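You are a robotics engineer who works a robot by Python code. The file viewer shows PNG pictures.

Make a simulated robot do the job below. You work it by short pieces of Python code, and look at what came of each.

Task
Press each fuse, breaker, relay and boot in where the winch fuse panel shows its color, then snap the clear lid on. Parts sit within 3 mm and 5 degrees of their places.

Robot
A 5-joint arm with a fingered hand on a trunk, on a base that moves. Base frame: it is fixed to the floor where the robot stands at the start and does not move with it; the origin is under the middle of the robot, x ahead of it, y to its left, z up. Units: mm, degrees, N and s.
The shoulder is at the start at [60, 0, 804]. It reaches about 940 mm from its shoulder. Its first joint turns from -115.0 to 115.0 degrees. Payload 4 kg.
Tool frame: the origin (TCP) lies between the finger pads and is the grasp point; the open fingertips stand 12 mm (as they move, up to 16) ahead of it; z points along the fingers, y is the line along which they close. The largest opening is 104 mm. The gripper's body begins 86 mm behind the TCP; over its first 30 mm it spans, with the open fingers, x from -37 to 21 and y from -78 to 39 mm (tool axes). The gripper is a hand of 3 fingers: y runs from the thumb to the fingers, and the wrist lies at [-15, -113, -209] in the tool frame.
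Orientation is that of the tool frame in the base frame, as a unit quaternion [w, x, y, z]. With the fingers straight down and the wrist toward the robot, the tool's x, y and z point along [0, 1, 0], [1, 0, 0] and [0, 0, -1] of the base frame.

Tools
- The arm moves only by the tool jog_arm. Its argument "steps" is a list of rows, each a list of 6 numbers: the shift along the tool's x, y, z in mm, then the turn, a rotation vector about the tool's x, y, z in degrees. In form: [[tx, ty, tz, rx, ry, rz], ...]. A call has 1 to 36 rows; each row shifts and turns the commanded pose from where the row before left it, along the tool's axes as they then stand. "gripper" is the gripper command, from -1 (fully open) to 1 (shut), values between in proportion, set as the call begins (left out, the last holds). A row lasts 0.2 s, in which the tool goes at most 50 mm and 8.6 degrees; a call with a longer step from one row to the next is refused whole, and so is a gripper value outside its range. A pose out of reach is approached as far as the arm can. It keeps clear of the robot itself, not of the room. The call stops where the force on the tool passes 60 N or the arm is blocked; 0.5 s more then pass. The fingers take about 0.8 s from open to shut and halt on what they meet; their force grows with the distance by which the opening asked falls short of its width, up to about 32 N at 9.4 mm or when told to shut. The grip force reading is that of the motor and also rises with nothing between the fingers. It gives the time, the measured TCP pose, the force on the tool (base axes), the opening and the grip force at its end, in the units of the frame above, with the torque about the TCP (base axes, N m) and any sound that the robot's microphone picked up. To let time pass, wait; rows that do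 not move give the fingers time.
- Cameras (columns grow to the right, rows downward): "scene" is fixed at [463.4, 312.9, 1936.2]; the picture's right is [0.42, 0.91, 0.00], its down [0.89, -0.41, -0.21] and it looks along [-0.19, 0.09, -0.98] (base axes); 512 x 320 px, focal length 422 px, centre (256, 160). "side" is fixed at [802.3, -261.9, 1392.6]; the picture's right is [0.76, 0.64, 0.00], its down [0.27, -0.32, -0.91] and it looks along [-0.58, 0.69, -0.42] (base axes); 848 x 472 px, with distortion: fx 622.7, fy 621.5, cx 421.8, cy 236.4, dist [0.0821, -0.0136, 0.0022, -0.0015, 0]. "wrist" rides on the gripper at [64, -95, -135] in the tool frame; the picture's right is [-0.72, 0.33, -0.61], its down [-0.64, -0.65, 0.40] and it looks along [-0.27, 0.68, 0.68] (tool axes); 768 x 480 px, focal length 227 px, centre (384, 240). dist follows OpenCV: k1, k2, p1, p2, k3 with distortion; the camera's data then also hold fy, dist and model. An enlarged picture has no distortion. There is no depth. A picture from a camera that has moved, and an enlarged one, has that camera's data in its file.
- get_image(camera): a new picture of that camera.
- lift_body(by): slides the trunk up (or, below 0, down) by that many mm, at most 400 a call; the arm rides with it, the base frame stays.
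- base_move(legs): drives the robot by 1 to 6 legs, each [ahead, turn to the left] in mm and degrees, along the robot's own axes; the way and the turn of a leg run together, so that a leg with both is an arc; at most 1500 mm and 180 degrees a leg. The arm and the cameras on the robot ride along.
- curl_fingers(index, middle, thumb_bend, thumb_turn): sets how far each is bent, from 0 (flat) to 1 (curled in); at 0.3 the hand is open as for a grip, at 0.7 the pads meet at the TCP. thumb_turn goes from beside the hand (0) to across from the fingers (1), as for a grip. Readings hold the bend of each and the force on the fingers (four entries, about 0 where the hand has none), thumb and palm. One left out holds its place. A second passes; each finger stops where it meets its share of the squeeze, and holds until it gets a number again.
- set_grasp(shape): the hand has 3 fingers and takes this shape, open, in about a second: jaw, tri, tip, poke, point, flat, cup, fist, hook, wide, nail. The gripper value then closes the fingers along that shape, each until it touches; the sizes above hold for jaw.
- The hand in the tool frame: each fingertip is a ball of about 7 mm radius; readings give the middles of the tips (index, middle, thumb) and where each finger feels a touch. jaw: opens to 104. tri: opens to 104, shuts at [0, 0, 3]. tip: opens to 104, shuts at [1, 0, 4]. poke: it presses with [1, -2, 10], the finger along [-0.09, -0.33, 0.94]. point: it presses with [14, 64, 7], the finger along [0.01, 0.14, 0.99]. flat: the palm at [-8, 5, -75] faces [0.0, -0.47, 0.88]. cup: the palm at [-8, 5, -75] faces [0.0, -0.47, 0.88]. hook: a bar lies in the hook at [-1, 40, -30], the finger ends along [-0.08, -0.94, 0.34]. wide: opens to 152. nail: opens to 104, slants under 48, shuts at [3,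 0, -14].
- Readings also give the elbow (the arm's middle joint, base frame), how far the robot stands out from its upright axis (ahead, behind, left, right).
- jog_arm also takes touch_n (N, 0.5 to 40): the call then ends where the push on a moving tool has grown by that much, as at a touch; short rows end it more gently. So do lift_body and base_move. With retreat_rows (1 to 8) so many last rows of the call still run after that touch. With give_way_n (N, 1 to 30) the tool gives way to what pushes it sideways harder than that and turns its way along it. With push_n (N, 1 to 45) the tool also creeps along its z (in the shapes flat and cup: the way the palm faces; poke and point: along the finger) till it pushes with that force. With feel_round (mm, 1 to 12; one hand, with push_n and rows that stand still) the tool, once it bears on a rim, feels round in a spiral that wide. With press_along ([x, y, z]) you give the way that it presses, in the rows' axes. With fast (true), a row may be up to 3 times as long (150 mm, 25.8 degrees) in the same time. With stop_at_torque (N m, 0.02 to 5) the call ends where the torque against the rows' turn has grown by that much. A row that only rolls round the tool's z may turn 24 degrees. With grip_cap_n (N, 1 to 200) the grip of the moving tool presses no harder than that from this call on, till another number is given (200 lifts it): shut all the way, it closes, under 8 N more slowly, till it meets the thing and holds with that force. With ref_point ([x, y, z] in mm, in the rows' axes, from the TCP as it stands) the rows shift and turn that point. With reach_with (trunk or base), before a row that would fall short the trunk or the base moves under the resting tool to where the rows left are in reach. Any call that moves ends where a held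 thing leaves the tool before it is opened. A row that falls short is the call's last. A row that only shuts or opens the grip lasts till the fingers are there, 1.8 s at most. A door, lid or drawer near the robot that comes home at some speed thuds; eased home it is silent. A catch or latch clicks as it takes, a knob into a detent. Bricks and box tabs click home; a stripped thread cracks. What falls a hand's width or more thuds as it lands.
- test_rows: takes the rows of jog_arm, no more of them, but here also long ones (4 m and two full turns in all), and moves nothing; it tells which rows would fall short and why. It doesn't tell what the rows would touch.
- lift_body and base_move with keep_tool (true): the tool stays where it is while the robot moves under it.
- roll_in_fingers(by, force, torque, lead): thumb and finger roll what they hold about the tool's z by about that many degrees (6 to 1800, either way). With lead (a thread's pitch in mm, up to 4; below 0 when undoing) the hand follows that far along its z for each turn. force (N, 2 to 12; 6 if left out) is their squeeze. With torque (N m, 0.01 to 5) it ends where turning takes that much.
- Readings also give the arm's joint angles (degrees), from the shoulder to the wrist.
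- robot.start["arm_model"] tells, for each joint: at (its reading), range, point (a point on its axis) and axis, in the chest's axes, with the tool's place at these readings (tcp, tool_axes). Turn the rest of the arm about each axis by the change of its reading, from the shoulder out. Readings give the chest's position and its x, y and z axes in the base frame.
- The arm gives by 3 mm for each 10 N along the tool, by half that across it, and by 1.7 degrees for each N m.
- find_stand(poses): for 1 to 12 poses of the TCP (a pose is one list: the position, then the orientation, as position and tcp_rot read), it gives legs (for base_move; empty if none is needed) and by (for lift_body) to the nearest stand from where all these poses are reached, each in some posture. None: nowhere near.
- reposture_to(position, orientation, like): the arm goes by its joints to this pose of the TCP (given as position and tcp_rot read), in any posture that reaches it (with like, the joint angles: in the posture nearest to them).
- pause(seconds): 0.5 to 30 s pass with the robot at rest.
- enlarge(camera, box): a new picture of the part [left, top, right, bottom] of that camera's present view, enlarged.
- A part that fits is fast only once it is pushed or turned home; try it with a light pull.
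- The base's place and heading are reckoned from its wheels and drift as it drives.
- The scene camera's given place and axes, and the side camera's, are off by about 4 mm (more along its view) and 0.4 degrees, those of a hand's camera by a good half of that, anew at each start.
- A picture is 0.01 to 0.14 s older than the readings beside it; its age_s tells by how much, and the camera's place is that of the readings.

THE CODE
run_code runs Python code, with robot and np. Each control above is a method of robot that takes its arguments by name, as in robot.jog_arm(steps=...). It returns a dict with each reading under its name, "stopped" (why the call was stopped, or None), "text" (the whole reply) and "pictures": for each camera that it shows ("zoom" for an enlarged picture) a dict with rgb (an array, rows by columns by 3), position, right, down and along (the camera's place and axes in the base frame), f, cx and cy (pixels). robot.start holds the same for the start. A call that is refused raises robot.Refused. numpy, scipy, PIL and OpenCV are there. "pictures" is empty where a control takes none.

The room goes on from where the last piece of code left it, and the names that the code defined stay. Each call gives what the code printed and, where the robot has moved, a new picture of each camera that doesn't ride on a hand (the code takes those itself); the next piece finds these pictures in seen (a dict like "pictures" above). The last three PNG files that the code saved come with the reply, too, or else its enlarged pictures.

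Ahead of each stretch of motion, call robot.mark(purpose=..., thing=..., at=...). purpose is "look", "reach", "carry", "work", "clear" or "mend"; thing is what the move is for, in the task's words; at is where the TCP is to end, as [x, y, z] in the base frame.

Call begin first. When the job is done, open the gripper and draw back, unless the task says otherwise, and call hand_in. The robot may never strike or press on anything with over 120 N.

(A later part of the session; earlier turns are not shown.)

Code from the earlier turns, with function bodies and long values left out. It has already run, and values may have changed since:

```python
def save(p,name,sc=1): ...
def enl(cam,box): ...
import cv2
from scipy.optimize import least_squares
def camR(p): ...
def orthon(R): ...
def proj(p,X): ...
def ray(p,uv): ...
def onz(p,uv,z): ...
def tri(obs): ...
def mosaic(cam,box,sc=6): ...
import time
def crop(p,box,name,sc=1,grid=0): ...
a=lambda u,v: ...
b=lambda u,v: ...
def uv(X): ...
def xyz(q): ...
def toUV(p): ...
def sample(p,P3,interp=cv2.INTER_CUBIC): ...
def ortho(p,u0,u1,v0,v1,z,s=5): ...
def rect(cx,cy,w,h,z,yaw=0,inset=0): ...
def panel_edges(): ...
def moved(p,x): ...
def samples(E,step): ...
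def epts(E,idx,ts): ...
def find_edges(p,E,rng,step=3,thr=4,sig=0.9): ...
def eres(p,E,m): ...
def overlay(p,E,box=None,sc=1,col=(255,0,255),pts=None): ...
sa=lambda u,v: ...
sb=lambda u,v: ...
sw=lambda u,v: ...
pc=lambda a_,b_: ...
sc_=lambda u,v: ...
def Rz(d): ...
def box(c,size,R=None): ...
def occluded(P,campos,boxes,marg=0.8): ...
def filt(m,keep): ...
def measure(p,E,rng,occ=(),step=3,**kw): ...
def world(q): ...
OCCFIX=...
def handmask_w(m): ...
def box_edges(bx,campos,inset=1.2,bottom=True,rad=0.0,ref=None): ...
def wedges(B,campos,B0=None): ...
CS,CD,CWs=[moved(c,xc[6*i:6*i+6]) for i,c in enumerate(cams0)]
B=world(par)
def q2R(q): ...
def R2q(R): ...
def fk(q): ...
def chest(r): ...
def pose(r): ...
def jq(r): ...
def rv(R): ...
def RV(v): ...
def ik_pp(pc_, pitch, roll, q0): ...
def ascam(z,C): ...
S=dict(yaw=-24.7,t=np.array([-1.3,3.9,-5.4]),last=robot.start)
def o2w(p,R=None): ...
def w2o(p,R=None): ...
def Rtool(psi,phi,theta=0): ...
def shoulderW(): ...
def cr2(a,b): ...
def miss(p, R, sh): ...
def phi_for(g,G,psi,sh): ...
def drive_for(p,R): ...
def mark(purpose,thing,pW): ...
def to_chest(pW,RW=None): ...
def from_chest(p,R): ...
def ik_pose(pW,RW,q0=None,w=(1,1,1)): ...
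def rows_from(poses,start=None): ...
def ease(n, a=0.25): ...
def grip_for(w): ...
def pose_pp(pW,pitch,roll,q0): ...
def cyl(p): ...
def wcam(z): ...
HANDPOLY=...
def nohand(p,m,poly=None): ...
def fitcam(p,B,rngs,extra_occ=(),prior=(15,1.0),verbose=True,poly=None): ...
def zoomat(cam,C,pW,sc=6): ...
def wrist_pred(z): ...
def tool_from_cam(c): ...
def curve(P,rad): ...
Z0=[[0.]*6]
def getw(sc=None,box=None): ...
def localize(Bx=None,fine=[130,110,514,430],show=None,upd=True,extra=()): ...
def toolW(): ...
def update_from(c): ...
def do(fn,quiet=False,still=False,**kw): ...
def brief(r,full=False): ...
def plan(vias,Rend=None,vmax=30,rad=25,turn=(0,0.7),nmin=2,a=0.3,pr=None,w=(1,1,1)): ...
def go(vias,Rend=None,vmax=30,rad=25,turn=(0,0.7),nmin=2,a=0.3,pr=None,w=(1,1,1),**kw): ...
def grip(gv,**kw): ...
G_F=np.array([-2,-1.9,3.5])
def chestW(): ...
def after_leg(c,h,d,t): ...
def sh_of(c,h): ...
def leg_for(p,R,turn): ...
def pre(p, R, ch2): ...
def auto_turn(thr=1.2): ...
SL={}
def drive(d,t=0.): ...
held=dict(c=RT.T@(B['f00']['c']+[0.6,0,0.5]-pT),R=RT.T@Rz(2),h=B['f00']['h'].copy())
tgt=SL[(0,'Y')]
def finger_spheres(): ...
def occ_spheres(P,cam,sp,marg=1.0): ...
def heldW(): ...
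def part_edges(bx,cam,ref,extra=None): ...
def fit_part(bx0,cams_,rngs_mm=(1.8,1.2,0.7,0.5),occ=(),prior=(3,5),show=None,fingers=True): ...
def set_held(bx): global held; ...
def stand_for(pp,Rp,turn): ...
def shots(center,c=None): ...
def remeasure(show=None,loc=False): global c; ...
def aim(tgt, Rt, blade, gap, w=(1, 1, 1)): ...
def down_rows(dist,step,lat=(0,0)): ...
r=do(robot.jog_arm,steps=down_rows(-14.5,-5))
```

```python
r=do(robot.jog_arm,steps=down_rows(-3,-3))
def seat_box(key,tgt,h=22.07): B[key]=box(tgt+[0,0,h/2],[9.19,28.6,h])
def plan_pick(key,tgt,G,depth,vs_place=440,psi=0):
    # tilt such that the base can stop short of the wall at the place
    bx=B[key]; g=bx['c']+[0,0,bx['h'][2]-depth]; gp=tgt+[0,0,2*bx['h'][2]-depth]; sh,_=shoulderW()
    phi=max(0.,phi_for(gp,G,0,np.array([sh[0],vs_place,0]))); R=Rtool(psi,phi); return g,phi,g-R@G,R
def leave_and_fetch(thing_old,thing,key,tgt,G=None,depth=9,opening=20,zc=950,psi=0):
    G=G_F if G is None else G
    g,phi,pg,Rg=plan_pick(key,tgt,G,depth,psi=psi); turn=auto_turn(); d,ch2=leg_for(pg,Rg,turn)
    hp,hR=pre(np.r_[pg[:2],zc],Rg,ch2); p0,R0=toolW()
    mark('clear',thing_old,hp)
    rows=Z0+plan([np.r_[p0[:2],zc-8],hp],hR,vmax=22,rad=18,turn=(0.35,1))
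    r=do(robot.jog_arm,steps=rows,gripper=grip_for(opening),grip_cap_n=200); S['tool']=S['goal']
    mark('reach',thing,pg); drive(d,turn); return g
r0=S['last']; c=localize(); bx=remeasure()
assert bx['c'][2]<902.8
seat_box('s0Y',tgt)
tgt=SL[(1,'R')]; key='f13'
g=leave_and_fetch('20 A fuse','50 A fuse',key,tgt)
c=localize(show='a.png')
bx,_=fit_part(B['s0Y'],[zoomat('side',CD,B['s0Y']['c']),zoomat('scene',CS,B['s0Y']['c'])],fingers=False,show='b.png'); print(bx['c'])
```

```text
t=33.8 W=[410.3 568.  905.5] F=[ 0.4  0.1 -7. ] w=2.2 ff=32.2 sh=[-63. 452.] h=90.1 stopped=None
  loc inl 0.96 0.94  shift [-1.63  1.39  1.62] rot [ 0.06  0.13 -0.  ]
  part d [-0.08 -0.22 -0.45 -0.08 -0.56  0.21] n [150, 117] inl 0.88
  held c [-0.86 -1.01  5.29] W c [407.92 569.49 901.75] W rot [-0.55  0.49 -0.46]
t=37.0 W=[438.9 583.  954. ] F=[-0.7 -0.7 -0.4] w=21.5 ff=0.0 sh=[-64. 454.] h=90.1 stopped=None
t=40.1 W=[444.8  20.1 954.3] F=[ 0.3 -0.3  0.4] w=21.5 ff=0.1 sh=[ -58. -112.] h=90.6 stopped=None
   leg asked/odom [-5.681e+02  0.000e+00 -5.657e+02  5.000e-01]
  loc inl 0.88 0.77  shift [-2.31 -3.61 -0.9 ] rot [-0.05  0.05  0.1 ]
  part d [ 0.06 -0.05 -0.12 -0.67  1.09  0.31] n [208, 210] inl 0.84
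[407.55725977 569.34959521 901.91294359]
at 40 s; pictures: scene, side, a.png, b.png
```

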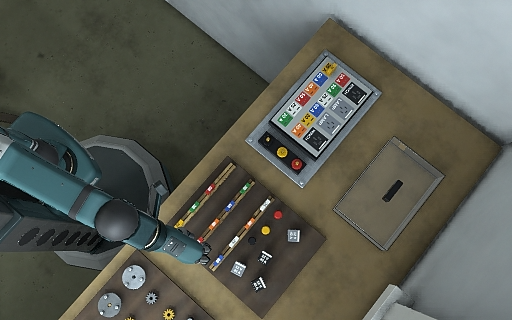

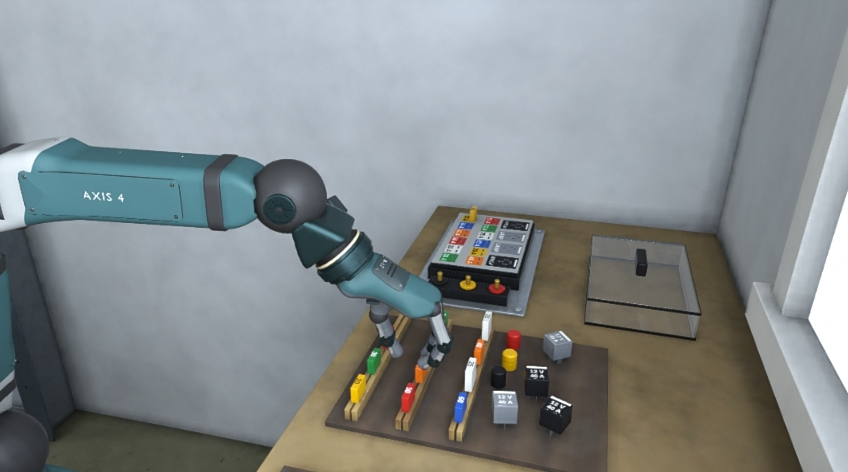

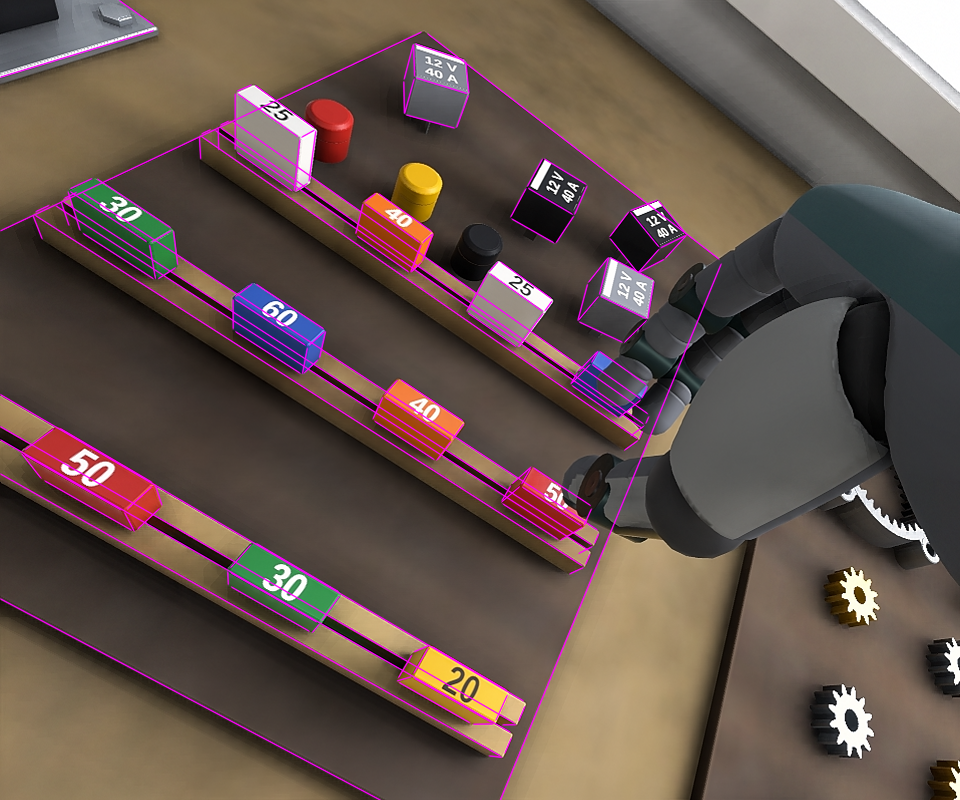

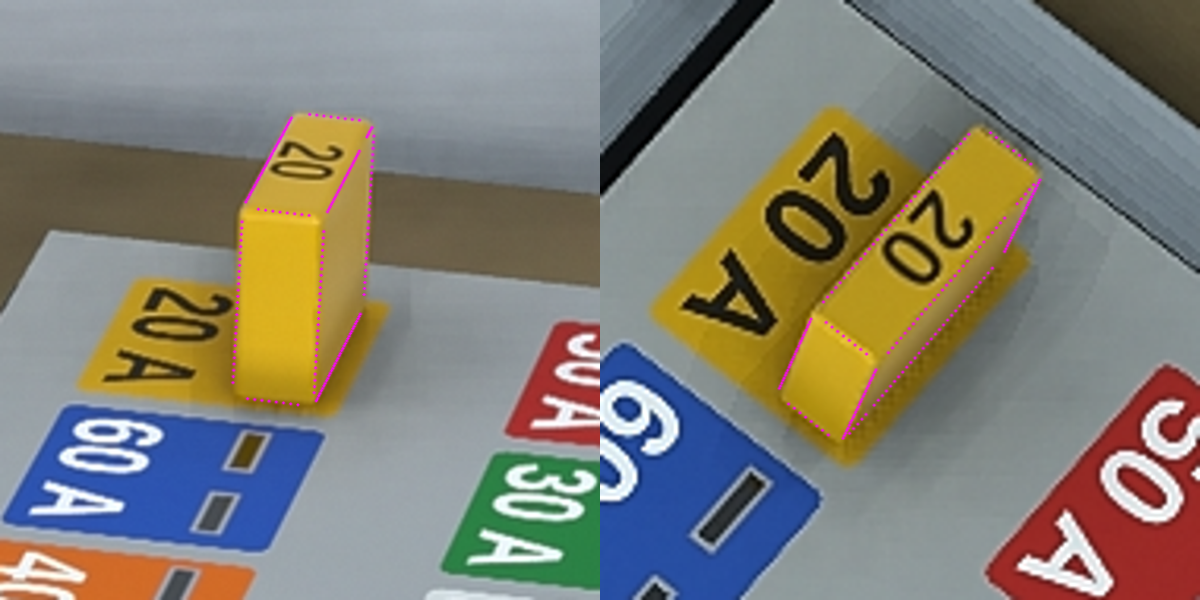

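```python
def descend(key,g,G,thing,psi=0,tol=0.7,theta=0):
    sh,h=shoulderW(); phi=phi_for(g,G,psi,sh); Rg=Rtool(psi,phi); pg=g-Rg@G; p0,_=toolW()
    mark('reach',thing,pg)
    go([pg+[0,0,min(26,0.6*(p0[2]-pg[2]))],pg],Rg,vmax=18,rad=15,turn=(0,0.5),quiet=True)
    localize(); e=Rz(-psi)@(pg-toolW()[0]); print('  phi %.1f at grasp, off'%phi,e.round(2))
    if abs(e[0])>tol or abs(e[1])>2 or abs(e[2])>2:
        go([pg+Rz(psi)@np.array([0.3*np.sign(e[0]),0,0])],None,vmax=3,nmin=1,quiet=True); localize(); print('  off',(Rz(-psi)@(pg-toolW()[0])).round(2))
    return pg,Rg
def take(key,cap=7):
    global held
    r=grip(1,grip_cap_n=cap); bx=B.pop(key); p,R=toolW()
    held=dict(c=R.T@(bx['c']-p),R=R.T@bx['R'],h=bx['h'].copy()); S['nom']=dict(held)
def lift_to(thing,tgt,Rt=np.eye(3),zbot=945,turn=None):
    Rp=Rt@held['R'].T; pp=tgt+[0,0,held['h'][2]]-Rp@held['c']
    turn=auto_turn() if turn is None else turn; d,ch2=stand_for(pp,Rp,turn)
    hp,hR=pre(pp+[0,0,zbot-tgt[2]],Rp,ch2); p0,R0=toolW(); mark('carry',thing,pp)
    go([np.r_[p0[:2],hp[2]-10],hp],None,vmax=24,rad=20)
descend(key,g,G_F,'50 A fuse'); take(key); print(S['last']['fingertips'],S['last']['finger forces'])
lift_to('50 A fuse',tgt); print(S['last']['fingertips'],S['last']['finger forces'])
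bx=remeasure('a.png',loc=True); print('in-hand change',rv(toolW()[1]@held['R']@S['nom']['R'].T@toolW()[1].T).round(1))
```

```text
loc inl 0.83 0.70  shift [ 0.04  0.62 -0.59] rot [-0.04  0.11  0.01]
  phi 9.1 at grasp, off [-0.04 -0.62  0.59]
t=42.9 W=[441.7  13.9 894.4] F=[ 0.   0.  -0.2] w=4.6 ff=6.6 sh=[ -60. -118.] h=90.7 stopped=None | mean force: [0.17, 0.1, 0.22]
[[5.9, 7.4, 2.9], [-10.7, 7.9, 3.9], [-0.4, -12.5, 3.0]] [5.0, 2.3, 0.0, 0.1, 7.3, 0.1]
t=44.3 W=[462.   17.6 961.5] F=[-0.   0.4  0.9] w=4.0 ff=7.1 sh=[ -60. -118.] h=90.7 stopped=None
[[5.9, 7.4, 2.9], [-11.0, 6.7, 4.1], [0.6, -13.0, 3.2]] [5.0, 2.3, 0.0, 0.0, 7.2, 0.1]
  loc inl 0.86 0.78  shift [-0.05 -0.19  0.47] rot [-0.07 -0.02  0.06]
  part d [-0.95  0.28 -0.1   3.17  0.25  0.13] n [154, 108] inl 0.73
  held c [-2.58 -2.88  4.97] W c [458.81  15.6  956.41] W rot [3.1  0.24 0.09]
in-hand change [3.2 0.3 0.1]
at 44 s; pictures: scene, side, a.png
```

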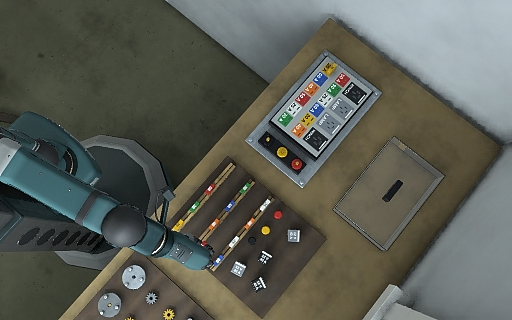

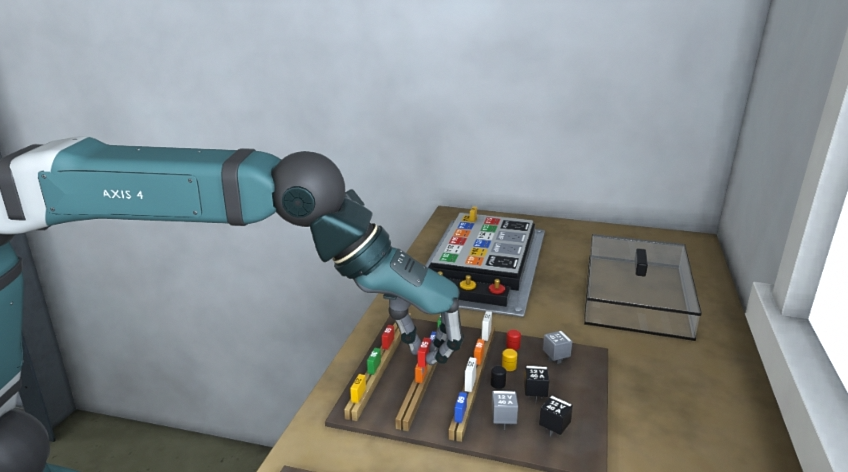

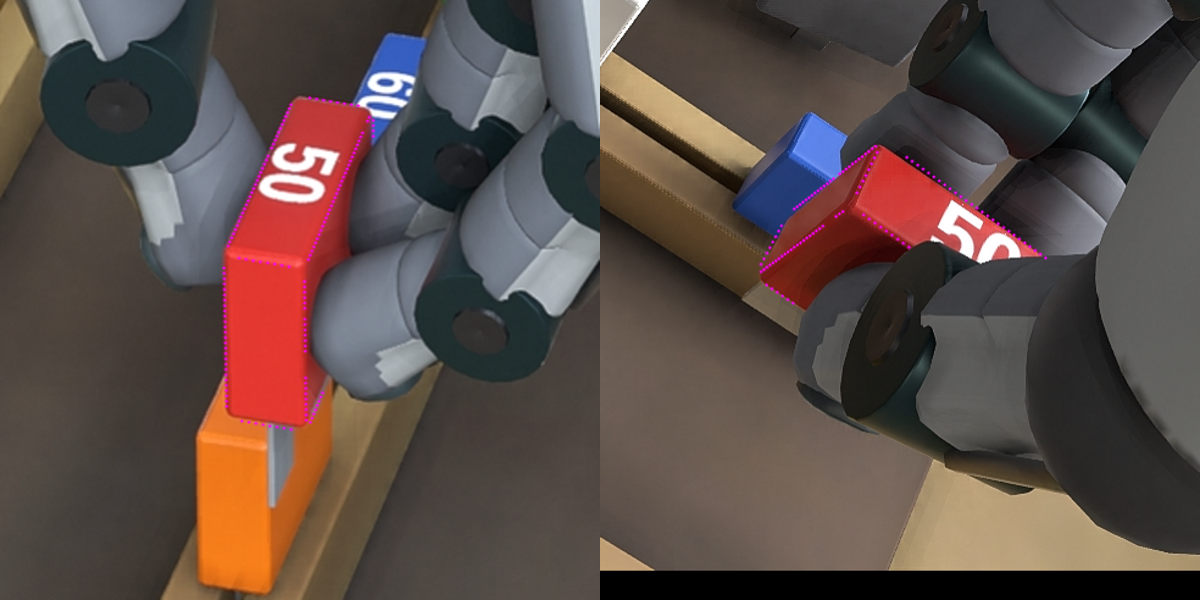

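```python
BL=dict(l=13.,w=8.,t=0.8,s=8.25)
def subboxes(bx):
    h=bx['h']
    if abs(h[0]-4.6)<0.6:
        return [dict(c=bx['c']+bx['R']@np.array([0,s_*BL['s'],-h[2]-BL['l']/2]),R=bx['R'],h=np.array([BL['t'],BL['w'],BL['l']])/2) for s_ in(-1,1)]
    if abs(h[0]-14)<0.6 and abs(h[1]-14)<0.6:
        return [dict(c=bx['c']+bx['R']@np.array([a_,b_,-h[2]-6]),R=bx['R'],h=np.array(sz)/2) for a_,b_,sz in[(-8.4,0,(6.3,.8,12)),(0,8.4,(6.3,.8,12)),(0,-8.4,(6.3,.8,12)),(8.4,0,(.8,6.3,12))]]
    return []
def part_edges(bx,cam,ref,extra=None):
    E=box_edges(bx,cam,inset=1.5,rad=0.8,ref=ref)
    for sb_,rf in zip(subboxes(bx),subboxes(ref)):
        e=rf['R'].T@(cam-rf['c']); hr=rf['h']; c_,h,R=sb_['c'],sb_['h'],sb_['R']
        for ax in range(3):
            if hr[ax]<1: continue
            i,j=[k for k in range(3) if k!=ax]
            for si in(-1,1):
                for sj in(-1,1):
                    if (si*e[i]>hr[i])==(sj*e[j]>hr[j]): continue   # silhouettes only
                    if ax!=2 and sj>0: continue
                    p=np.zeros(3);p[i]=si*h[i];p[j]=sj*h[j];q=p.copy();p[ax]=-(h[ax]-.7);q[ax]=h[ax]-.7; E.append((c_+R@p,c_+R@q))
    return E
def fit_part(bx0,cams_,rngs_mm=(1.8,1.2,0.7,0.45),occ=(),prior=(3,5),show=None,fingers=True,size=420,dims=False,zmin=None):
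    x=np.zeros(9 if dims else 6); sp=finger_spheres()
    mk=lambda x: dict(c=bx0['c']+x[:3],R=RV(x[3:6])@bx0['R'],h=bx0['h']+(x[6:] if dims else 0))
    for it,rg in enumerate(rngs_mm):
        ref=mk(x); ms=[];scs=[]
        for c in cams_:
            sc=c['f']/((ref['c']-c['position'])@c['along']); E=part_edges(ref,c['position'],ref); nb=len(box_edges(ref,c['position']))
            m=measure(c,E,max(2,rg*sc),occ,step=0.7,thr=2.5,sig=1.0); P,_=epts(E,m['idx'],m['ts'])
            keep=~occ_spheres(P,c['position'],sp) if fingers else np.ones(len(P),bool)
            bl=m['idx']>=nb; own=dict(ref); own['m']=0.2
            keep&=~(bl&(occluded(P,c['position'],[own])|(rg>1)|((P[:,2]<892)&(P[:,1]>350))))
            ms.append(filt(m,keep));scs.append(sc)
        f=lambda x: np.concatenate([eres(c,part_edges(mk(x),c['position'],ref),m)/sc for c,m,sc in zip(cams_,ms,scs)]+[x[:3]/prior[0]*0.3,x[3:6]/prior[1]*0.3,x[6:]*0.3])
        s=least_squares(f,x,loss='cauchy',f_scale=max(0.12,rg/4)); x=s.x
    bx=mk(x); r_=np.abs(s.fun[:-len(x)]); print('  part d',x.round(2),'n',[len(m['idx']) for m in ms],'inl %.2f'%(r_<0.25).mean())
    if show:
        ims=[]
        for c,m,sc in zip(cams_,ms,scs):
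            u_,v_=proj(c,bx['c']+[0,0,-5])[0]; hw=(22+bx['h'].max()*0.7)*sc; k=size/2/hw; bb=[int(u_-hw),int(v_-hw),int(u_+hw),int(v_+hw)]
            A=overlay(c,[],bb,k); E=part_edges(bx,c['position'],ref); P,_=epts(E,m['idx'],m['ts'])
            for q in ((proj(c,P)-bb[:2])*k)[::2]: cv2.circle(A,(int(q[0]*16-8),int(q[1]*16-8)),12,(255,0,255),-1,cv2.LINE_AA,4)
            ims.append(cv2.resize(A,(size,size)))
        save(np.hstack(ims),show)
    return bx,(r_<0.25).mean()
zz=shots(heldW()['c'],c)
b1,_=fit_part(heldW(),zz,dims=True); print(rv(b1['R']).round(2),b1['h']*2)
b2,_=fit_part(heldW(),zz,show='a.png',size=640); print(rv(b2['R']).round(2))
```

```text
part d [-0.05 -0.23  0.26 -1.28 -0.06  0.64  0.01  0.2  -0.43] n [180, 119] inl 0.84
[1.83 0.19 0.73] [ 9.20831669 28.98810209 21.20746606]
  part d [ 0.01 -0.05  0.22  0.28  0.4  -0.06] n [178, 114] inl 0.82
[3.39 0.64 0.02]
at 44 s; pictures: a.png
```

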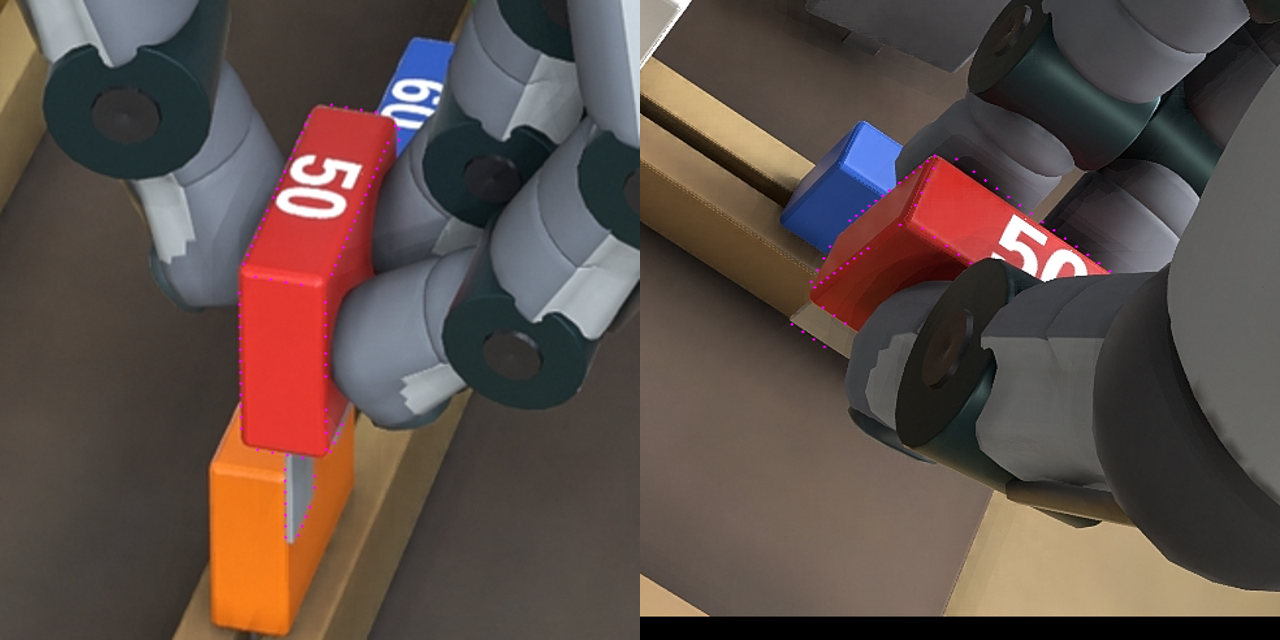

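```python
HF=np.array([4.5,14.55,10.75]); BL['l']=13.
for k in list(B):
    if k[0]=='f':
        top=B[k]['c'][2]+B[k]['h'][2]; B[k]['h']=HF+[0,0,5 if B[k]['h'][2]>14 else 0]; B[k]['c'][2]=top-B[k]['h'][2]
def seat_box(key,tgt,h=HF): B[key]=dict(c=tgt+[0,0,h[2]],h=np.array(h,float),R=np.eye(3))
seat_box('s0Y',SL[(0,'Y')]); held['h']=HF.copy()
def near_occ():
    c_=heldW()['c']; return [b_ for k,b_ in B.items() if np.linalg.norm(b_['c']-c_)<150 and k not in('tray','plate')]
def remeasure(show=None,loc=False,blend=1.0):
    global c
    if loc: c=localize()
    b0=heldW(); zz=shots(b0['c'],c if loc else None); bx,inl=fit_part(b0,zz,show=show,occ=near_occ())
    assert inl>0.6,'bad fit'
    if blend<1: bx['R']=RV(blend*rv(bx['R']@b0['R'].T))@b0['R']
    set_held(bx); return bx
def carry(thing,tgt,Rt=np.eye(3),blade=13,gap=3.5,turn=None,show='a.png'):
    Rp=Rt@held['R'].T; pp=tgt+[0,0,held['h'][2]]-Rp@held['c']
    d,ch2=stand_for(pp,Rp,auto_turn() if turn is None else turn); mark('carry',thing,pp); drive(d,auto_turn() if turn is None else turn)
    remeasure(None,loc=True,blend=0.6)
    Rp=Rt@held['R'].T; pp=tgt+[0,0,held['h'][2]]-Rp@held['c']; d,ch2=stand_for(pp,Rp,0); print('  stand off by %.0f'%d)
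    if abs(d)>38: drive(d); remeasure(None,loc=True,blend=0.5)
    p,R=aim(tgt,Rt,blade,gap,w=(1,3,3))
    go([p+[0,0,0.5*(toolW()[0][2]-p[2])],p],R,vmax=18,rad=15,turn=(0,0.6),quiet=True)
    return tipcheck(tgt,blade,show)
def tipcheck(tgt,blade=13,show='a.png'):
    bx=remeasure(show,loc=True); tip=bx['c']+bx['R']@np.array([0,0,-bx['h'][2]-blade]); print('  TIP off',(tip-tgt).round(2)); return tip-tgt
set_held(dict(c=b1['c'],R=RV([1.5,0.2,0.5]),h=HF))
e=carry('50 A fuse',tgt)
```

```text
held c [-2.77 -2.94  4.67] W c [458.75  15.36 956.67] W rot [1.5 0.2 0.5]
t=47.6 W=[467.3 592.2 961.4] F=[ 1.5 -0.3  0. ] w=4.0 ff=6.7 sh=[-56. 462.] h=90.2 stopped=None
   leg asked/odom [ 5.798e+02  0.000e+00  5.795e+02 -4.000e-01]
  loc inl 0.70 0.77  shift [-1.11  5.66 -0.71] rot [-0.12  0.11  0.02]
  part d [ 0.29 -0.03 -0.42 -1.1  -0.16 -1.04] n [96, 123] inl 0.78
  held c [-2.87 -2.64  5.08] W c [463.5  595.84 955.25] W rot [ 0.89  0.21 -0.68]
  stand off by -18
  aim rot left [-1.34 -0.02 -0.1 ]
  loc inl 0.81 0.79  shift [-2.95  1.33  0.74] rot [ 0.05 -0.29  0.26]
  part d [-0.59 -0.1  -0.89  1.    3.61 -3.  ] n [90, 116] inl 0.74
  held c [-3.07 -3.23  5.95] W c [449.99 571.18 918.08] W rot [-0.29  3.33 -2.81]
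  TIP off [-4.89  1.7   3.37]
at 49 s; pictures: scene, side, a.png
```

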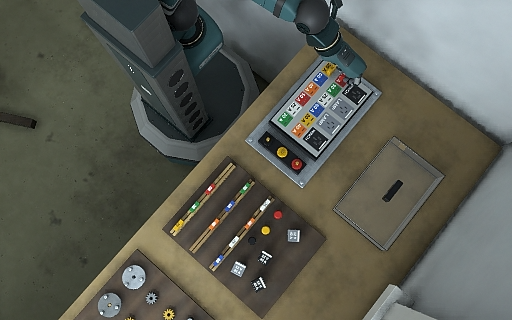

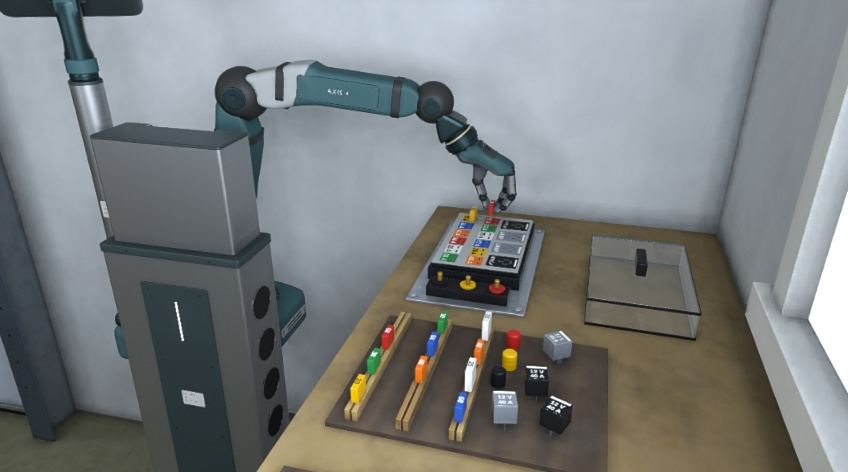

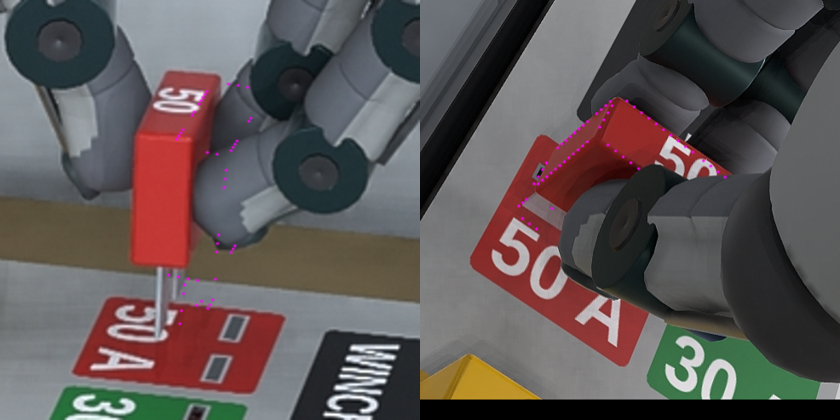

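```python
def coarse(p,Bx,extra=()):
    E=wedges(Bx,p['position']); idx,ts=samples(E,5); P,D=epts(E,idx,ts)
    x=proj(p,P); h,w=p['rgb'].shape[:2]
    ok=((P-p['position'])@p['along']>30)&(x[:,0]>5)&(x[:,0]<w-5)&(x[:,1]>5)&(x[:,1]<h-5)&~occluded(P,p['position'],list(Bx.values())+OCCFIX+list(extra))
    ok&=np.array([cv2.pointPolygonTest(HANDPOLY.astype(np.float32),(float(a_),float(b_)),False)<0 for a_,b_ in x])
    P,D,x=P[ok],D[ok],x[ok]; t=proj(p,P+D*.5)-x; t/=np.linalg.norm(t,axis=1)[:,None]; n=np.stack([-t[:,1],t[:,0]],1)
    img=cv2.GaussianBlur(np.sqrt(p['rgb'].astype(np.float32))*16,(0,0),1.1); gx=cv2.Sobel(img,cv2.CV_32F,1,0)/8; gy=cv2.Sobel(img,cv2.CV_32F,0,1)/8
    Jxx,Jxy,Jyy=(gx*gx).sum(2),(gx*gy).sum(2),(gy*gy).sum(2); out=[]; pt=toolW()[0]
    for yw in np.arange(-2.4,2.41,0.6):
        Q=pt+(P-pt)@Rz(-yw).T
        for du in np.arange(-24,24.1,1.2):
            dv=np.arange(-24,24.1,1.2); QQ=Q[None]-np.stack([np.full_like(dv,du),dv,0*dv],1)[:,None]
            xx=proj(p,QQ.reshape(-1,3)).reshape(len(dv),-1,2); i=np.clip(xx[...,1].astype(int),0,h-1); j=np.clip(xx[...,0].astype(int),0,w-1)
            a_,b_,c_=Jxx[i,j],Jxy[i,j],Jyy[i,j]; gn=a_*n[:,0]**2+2*b_*n[:,0]*n[:,1]+c_*n[:,1]**2; gt=a_+c_-gn
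            sc=np.clip(np.sqrt(np.maximum(gn,0))-2*np.sqrt(np.maximum(gt,0)),0,10).mean(1); out+=[(s_,du,v_,yw) for s_,v_ in zip(sc,dv)]
    out=np.array(out); b_=out[out[:,0].argmax()]; far=np.hypot(out[:,1]-b_[1],out[:,2]-b_[2])>5
    q=dict(p); M=Rz(b_[3]); q['position']=pt+M@(p['position']-pt)+M@np.array([b_[1],b_[2],0]); q['right'],q['down'],q['along']=camR(p)@M.T
    return q,b_,out[far,0].max()
def localize(Bx=None,fine=[130,110,514,430],show=None,upd=True,extra=()):
    Bx=B if Bx is None else Bx
    q,b_,s2=coarse(getw(),Bx,extra)
    c1,x1,inl=fitcam(q,Bx,[3,2,1.5],extra,prior=(3,0.5),verbose=False)
    z=mosaic('wrist',fine,sc=2.5)
    c2,x2,inl2=fitcam(ascam(z,c1),Bx,[3,2.5,2],extra,prior=(2,0.3),verbose=False)
    print('  loc %.1f/%.1f inl %.2f %.2f'%(b_[0],s2,inl,inl2),end='')
    assert inl2>0.5
    if upd: update_from(c2)
    if show: save(overlay(c2,wedges(Bx,c2['position']),sc=0.8),show)
    return c2
c=localize(show='b.png')
pT,RT=toolW(); held['R']=RT.T@RV([-1,0,0]); held['c']=np.array([-2.8,-2.8,5.2])
e=tipcheck(tgt)
```

```text
loc 8.7/5.8 inl 0.95 0.95  shift [-5.88  0.03 -0.08] rot [-0.04 -0.05  0.03]
  loc 8.7/5.8 inl 0.95 0.95  shift [ 0. -0. -0.] rot [ 0. -0. -0.]
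  part d [-0.27  0.11  0.72 -0.34 -0.29  0.26] n [204, 124] inl 0.82
  held c [-2.6  -3.07  4.5 ] W c [444.27 571.5  919.49] W rot [-1.34 -0.29  0.25]
  TIP off [-9.11  1.54  4.75]
at 49 s; pictures: b.png, a.png
```

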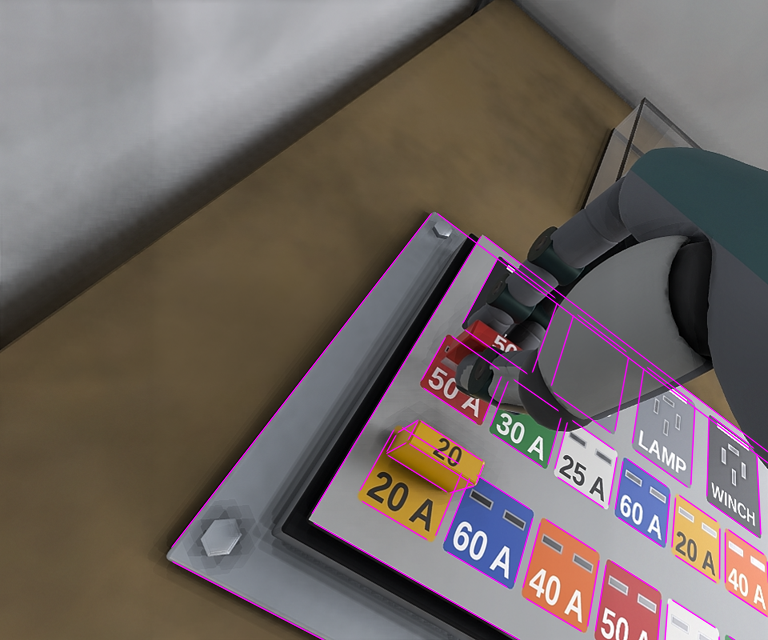

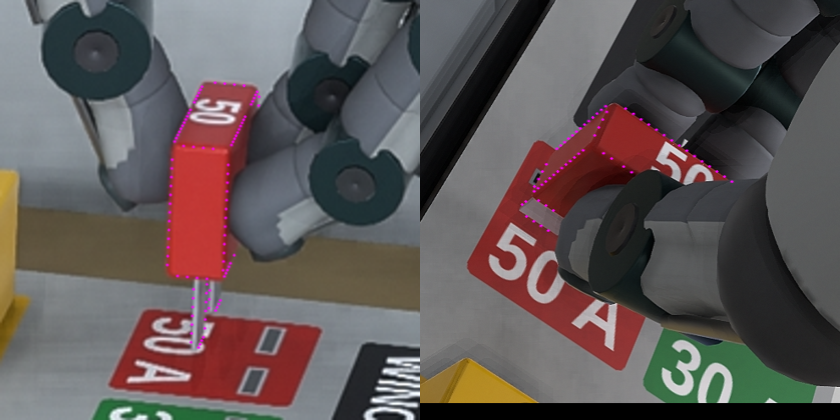

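```python
def align(tgt,e,blade=13,tol=(0.5,0.8),show='a.png',gap=2.5):
    for i in range(3):
        if abs(e[0])<=tol[0] and abs(e[1])<=tol[1]: return e
        p,R=toolW(); dz=-max(0,e[2]-gap)
        go([p+[-e[0],-e[1],dz]],None,vmax=6,nmin=1 if np.hypot(e[0],e[1])<3 else 2,quiet=True); e=tipcheck(tgt,blade,show)
    return e
def fz(r): return r['wrist_force'][2]
def insert(thing,tgt,e,blade=13,lead=6,show='a.png',fmax=27,over=13):
    mark('work',thing,toolW()[0]-[0,0,e[2]+blade])
    r=do(robot.jog_arm,steps=down_rows(e[2]+lead,3,lat=-0.7*e[:2]),touch_n=4,quiet=True)
    bx=remeasure(show,loc=True); left=bx['c'][2]-bx['h'][2]-tgt[2]; print('  LEFT %.1f'%left,'F',r['wrist_force'])
    assert left<blade-3,'not in the slots'
    return press(thing,tgt,left,show,fmax,over)
def press(thing,tgt,left,show='a.png',fmax=27,over=13):
    r=do(robot.jog_arm,steps=Z0+down_rows(left+over,3),touch_n=fmax,grip_cap_n=200); snap='heard' in r['text']
    held['c']=held['c']+[0,0.5,-1]; bx=remeasure(show,loc=True); left=bx['c'][2]-bx['h'][2]-tgt[2]; print('  LEFT %.1f'%left,'snap',snap)
    assert left<0.7,'not home'
    return pull(thing,tgt,show)
def pull(thing,tgt,show='a.png'):
    F=fz(S['last']); r=do(robot.jog_arm,steps=down_rows(-(F*0.55+3.0),-5))
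    held['c']=held['c']+[0,0,1]; bx=remeasure(show,loc=True); left=bx['c'][2]-bx['h'][2]-tgt[2]; print('  PULL %.1f N, left %.1f'%(fz(r),left))
    assert left<0.7,'came out'
e=align(tgt,e)
assert abs(e[0])<0.6 and abs(e[1])<1
insert('50 A fuse',tgt,e)
```

```text
loc 8.8/5.9 inl 0.95 0.95  shift [ 0.23 -1.44 -0.48] rot [ 0.02  0.08 -0.18]
  part d [ 0.05  0.01 -0.18 -0.85  0.98  0.91] n [199, 125] inl 0.81
  held c [-2.61 -3.02  4.68] W c [453.63 568.55 916.59] W rot [-2.18  0.76  0.68]
  TIP off [-0.18 -1.76  1.86]
  loc 8.8/5.9 inl 0.96 0.95  shift [ 0.61  0.2  -0.03] rot [ 0.07 -0.01 -0.1 ]
  part d [-0.01 -0.03 -0.05 -0.16  0.07  0.22] n [207, 126] inl 0.83
  held c [-2.65 -3.03  4.72] W c [454.41 570.48 916.51] W rot [-2.27  0.82  0.99]
  TIP off [0.58 0.13 1.78]
  loc 8.7/6.0 inl 0.96 0.94  shift [0.49 0.2  0.03] rot [ 0.01 -0.01  0.  ]
  part d [ 0.02  0.   -0.02  0.02  0.04  0.13] n [207, 126] inl 0.81
  held c [-2.65 -3.01  4.74] W c [454.34 570.54 916.52] W rot [-2.24  0.84  1.12]
  TIP off [0.5  0.21 1.79]
  loc 8.7/5.6 inl 0.95 0.93  shift [2.21 0.12 0.32] rot [ 0.01 -0.15  0.  ]
  part d [ 0.02  0.11  0.46  0.04 -2.09 -1.16] n [169, 112] inl 0.87
  held c [-2.48 -2.99  4.3 ] W c [452.92 570.23 911.09] W rot [-2.21 -1.34 -0.11]
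  LEFT 9.3 F [0.8, 0.4, 3.2]
t=53.2 W=[457.2 571.1 906.3] F=[-1.3 -3.7 25.3] w=0.9 ff=31.9 sh=[-65. 468.] h=90.3 stopped=None | heard: snap
  loc 8.9/5.7 inl 0.95 0.91  shift [-0.77  0.54 -1.13] rot [-0.03 -0.11 -0.02]
  part d [ 0.3   0.2   0.21  0.41  4.07 -0.59] n [149, 107] inl 0.86
  held c [-2.26 -2.19  3.12] W c [454.28 569.85 901.72] W rot [-1.62  1.99 -0.71]
  LEFT -0.0 snap True
t=54.3 W=[456.5 573.7 906. ] F=[-1.5 -4.1 -0.9] w=0.1 ff=32.5 sh=[-66. 467.] h=90.3 stopped=None
  loc 9.0/5.9 inl 0.95 0.92  shift [ 0.18 -1.91  0.5 ] rot [ 0.09 -0.13 -0.04]
  part d [-0.2  -0.25 -0.3   0.59 -0.66  0.43] n [144, 105] inl 0.93
  held c [-2.54 -2.39  4.38] W c [454.26 569.86 901.87] W rot [-1.23  2.2  -0.25]
  PULL -0.9 N, left 0.1
at 54 s; pictures: scene, side, a.png
```

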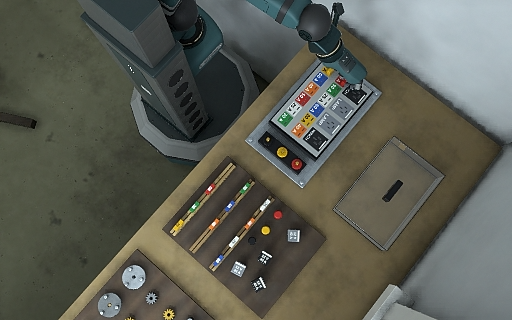

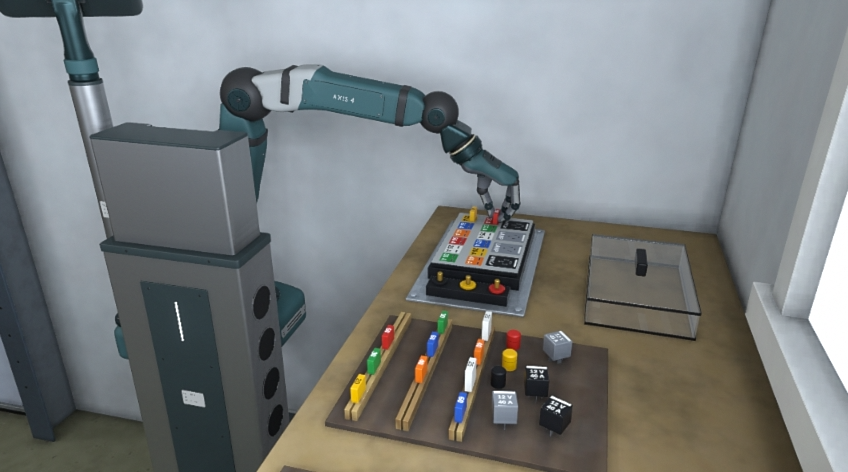

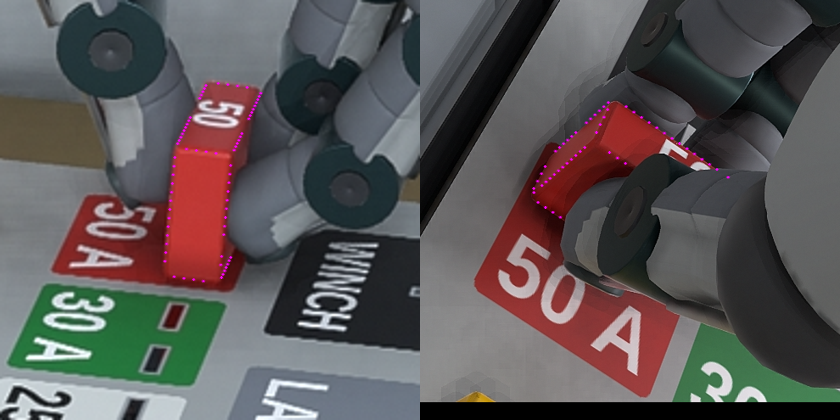

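```python
def pull(thing,tgt,show='a.png'):
    F=fz(S['last']); r=do(robot.jog_arm,steps=down_rows(-(F*0.58+4.2),-5),quiet=True)
    held['c']=held['c']+[0,0,1]; bx=remeasure(show,loc=True); left=bx['c'][2]-bx['h'][2]-tgt[2]; print('  PULL %.1f N, left %.1f'%(fz(r),left))
    assert left<0.7,'came out'
def press(thing,tgt,left,show='a.png',fmax=27,over=13):
    r=do(robot.jog_arm,steps=Z0+down_rows(left+over,3,lat=(-0.7,0)),touch_n=fmax,grip_cap_n=200); snap='heard' in r['text']
    held['c']=held['c']+[0,0.5,-1]; bx=remeasure(show,loc=True); left=bx['c'][2]-bx['h'][2]-tgt[2]; print('  LEFT %.1f'%left,'snap',snap)
    assert left<0.7,'not home'
    return pull(thing,tgt,show)
import io,contextlib
def terse(fn,*a,**k):
    buf=io.StringIO()
    try:
        with contextlib.redirect_stdout(buf): out=fn(*a,**k)
    except BaseException:
        print(buf.getvalue()[-3500:]); raise
    S['log']=buf.getvalue()
    for l in S['log'].split('\n'):
        if any(w_ in l for w_ in('TIP','LEFT','PULL','grasp','  off','stand','heard','NOT','aim','asked','seat')): print(l[:170])
    return out
NAME=dict(Y='20 A fuse',R='50 A fuse',G='30 A fuse',B='60 A fuse',O='40 A fuse',W='25 A breaker')
def cycle(prev,key,sl,opening=20):
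    global tgt
    seat_box('s%d%s'%prev,SL[prev],held['h']); tgt=SL[sl]; thing=NAME[sl[1]]
    g=leave_and_fetch(NAME[prev[1]],thing,key,tgt,opening=opening)
    localize(); descend(key,g,G_F,thing); take(key); lift_to(thing,tgt)
    held['c']=held['c']+[0,-0.7,0]; remeasure('b.png',loc=True,blend=0.6)
    e=carry(thing,tgt,show='b.png'); e=align(tgt,e,tol=(0.8,1.0),show='b.png')
    assert abs(e[0])<0.9 and abs(e[1])<1.2
    insert(thing,tgt,e)
r=do(robot.jog_arm,steps=down_rows(-2,-3))
t0=time.time(); terse(cycle,(1,'R'),'f11',(0,'B')); print(time.time()-t0)
```

```text
t=54.9 W=[456.9 571.7 907. ] F=[-2.4 -1.9 -6.8] w=0.2 ff=32.2 sh=[-66. 465.] h=90.3 stopped=None
   leg asked/odom [-4.356e+02  0.000e+00 -4.406e+02  3.000e-01]
  phi 7.0 at grasp, off [ 0.3   0.51 -0.71]
   leg asked/odom [ 3.874e+02  0.000e+00  3.811e+02 -3.000e-01]
  stand off by 8
  aim rot left [0.62 0.02 0.05]
  TIP off [-0.41  0.96  3.39]
  LEFT 9.6 F [-0.1, 0.1, 2.0]
t=71.3 W=[408.8 533.2 905.6] F=[-2.   2.  25.9] w=2.4 ff=32.0 sh=[-66. 407.] h=90.4 stopped=None | heard: snap
  LEFT 0.1 snap True
  PULL -9.7 N, left 0.3
111.3176703453064
at 72 s; pictures: scene, side, b.png, a.png
```

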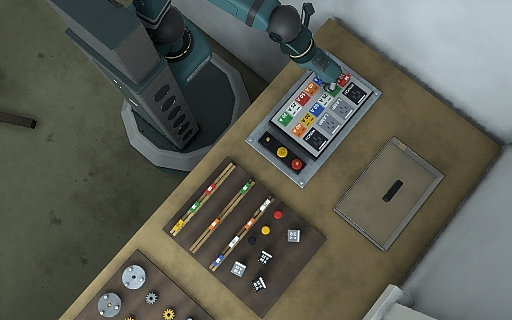

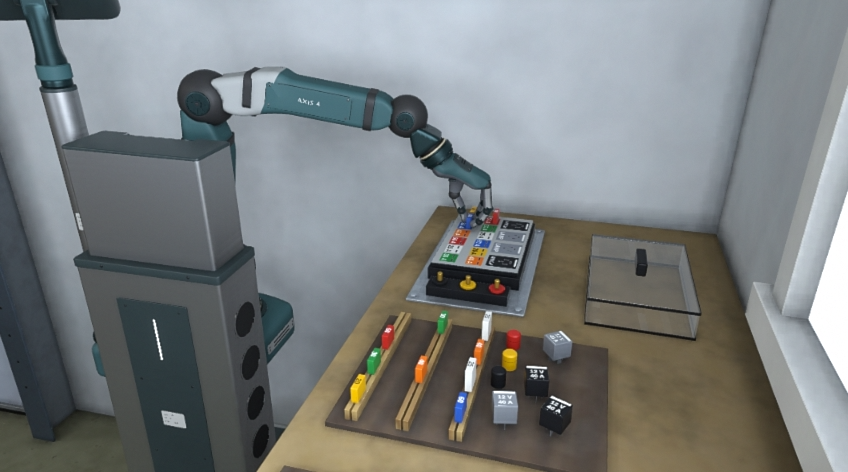

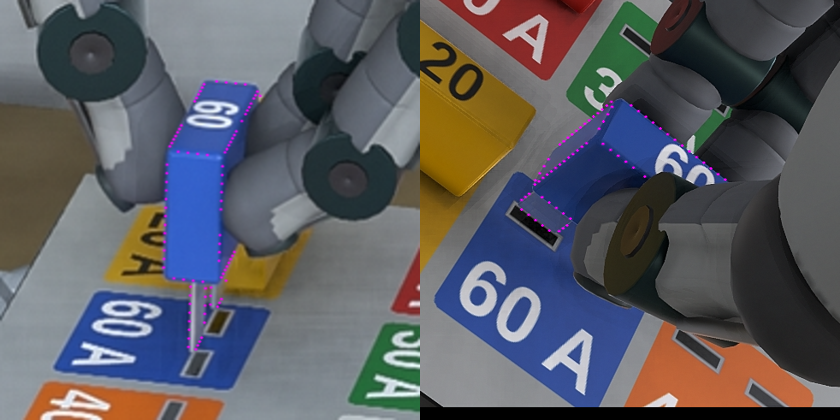

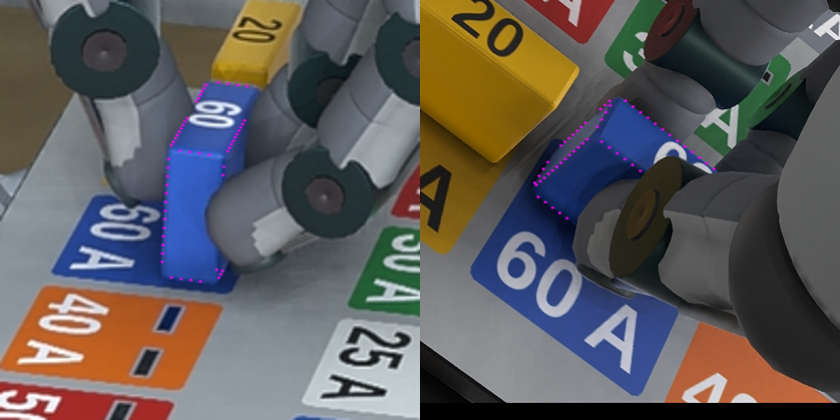

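```python
def pull(thing,tgt,show='a.png'):
    F=fz(S['last']); r=do(robot.jog_arm,steps=down_rows(-(F*0.55+2.8+(tgt[0]-407.5)*0.026),-5),quiet=True)
    held['c']=held['c']+[0,0,1]; bx=remeasure(show,loc=True); left=bx['c'][2]-bx['h'][2]-tgt[2]; print('  PULL %.1f N, left %.1f'%(fz(r),left),'seat',(bx['c']-tgt)[:2].round(1),rv(bx['R']).round(1))
    assert left<0.7,'came out'
def cycle(prev,key,sl,opening=20):
    global tgt
    seat_box('s%d%s'%prev,SL[prev],held['h']); tgt=SL[sl]; thing=NAME[sl[1]]
    g=leave_and_fetch(NAME[prev[1]],thing,key,tgt,opening=opening)
    localize(); descend(key,g,G_F,thing); take(key); lift_to(thing,tgt)
    held['c']=held['c']+[0,-0.7,0]; remeasure('a.png',loc=True,blend=0.6)
    e=carry(thing,tgt); e=align(tgt,e,tol=(0.8,1.0))
    assert abs(e[0])<0.9 and abs(e[1])<1.2
    insert(thing,tgt,e)
terse(cycle,(0,'B'),'f10',(1,'G'))
```

```text
leg asked/odom [-313.8    0.  -314.5   -0.4]
  phi 6.2 at grasp, off [-0.52 -0.51 -0.25]
   leg asked/odom [3.246e+02 0.000e+00 3.231e+02 3.000e-01]
  stand off by -9
  aim rot left [-0.53 -0.01 -0.04]
  TIP off [-0.08 -0.38  2.86]
  LEFT 9.6 F [-0.1, 0.4, 2.0]
t=88.5 W=[456.  534.  904.2] F=[-0.3 -4.  25.8] w=1.1 ff=32.2 sh=[-66. 417.] h=90.2 stopped=None | heard: snap
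  LEFT 0.1 snap True
  PULL -7.8 N, left 0.2 seat [0.3 0.5] [-0.9  0.4 -0. ]
at 90 s; pictures: scene, side, a.png
```

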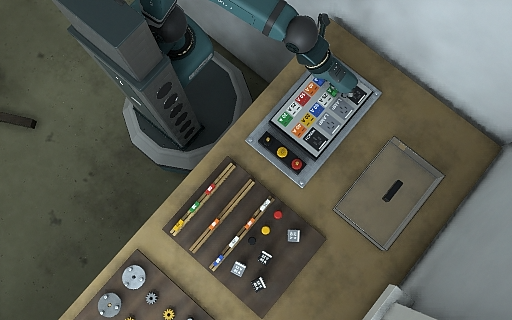

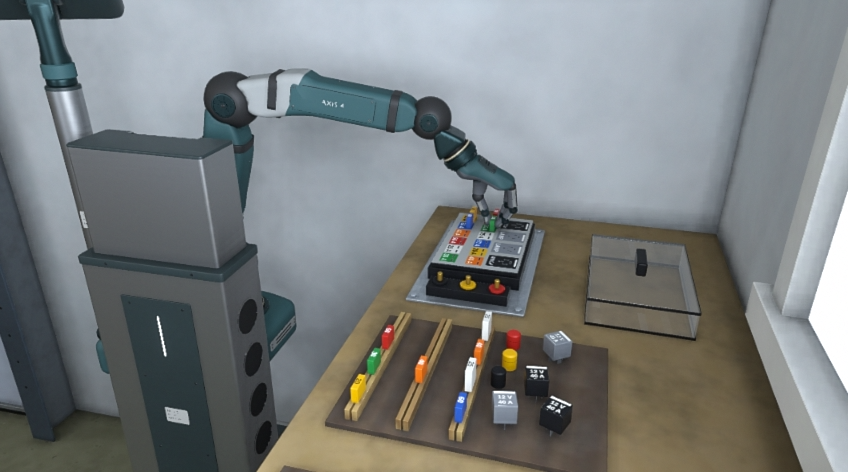

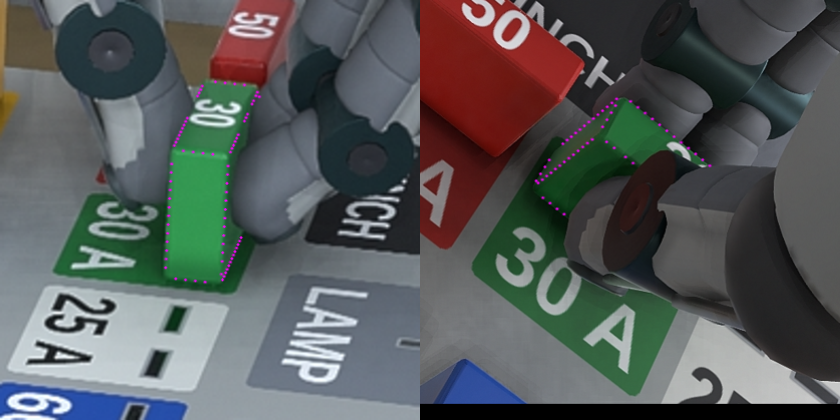

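```python
def pull(thing,tgt,show='a.png'):
    F=fz(S['last']); r=do(robot.jog_arm,steps=down_rows(-(F*0.55+2.6+(tgt[0]-407.5)*0.012),-5),quiet=True)
    held['c']=held['c']+[0,0,1]; bx=remeasure(show,loc=True); left=bx['c'][2]-bx['h'][2]-tgt[2]; print('  PULL %.1f N, left %.1f'%(fz(r),left),'seat',(bx['c']-tgt)[:2].round(1),rv(bx['R']).round(1))
    assert left<0.7,'came out'
terse(cycle,(1,'G'),'f12',(0,'O'))
```

```text
leg asked/odom [-4.065e+02  0.000e+00 -3.983e+02 -1.000e-01]
  phi 3.0 at grasp, off [-0.33  1.48  0.34]
   NOT AT GOAL [-3.4  3.2  0.5]
   leg asked/odom [ 4.177e+02  0.000e+00  4.181e+02 -1.000e-01]
  stand off by -25
  aim rot left [-2.2  -0.02 -0.18]
  TIP off [-0.11  0.52  4.5 ]
t=105.6 W=[407.7 497.5 916. ] F=[ 0.7 -0.1  1.4] w=4.5 ff=6.5 sh=[-64. 439.] h=89.9 stopped=stopped in row 4: the force on the tool changed by as much as was asked; the c
  LEFT 9.0 F [0.7, 0.2, 1.4]
t=107.8 W=[409.  497.1 903.6] F=[ 0.7 -0.3 23.7] w=3.4 ff=32.0 sh=[-64. 440.] h=90.0 stopped=None | heard: snap
  LEFT 0.1 snap True
  PULL -6.3 N, left 0.0 seat [0.5 0.3] [-0.9  1.3 -0.6]
at 109 s; pictures: scene, side, a.png
```

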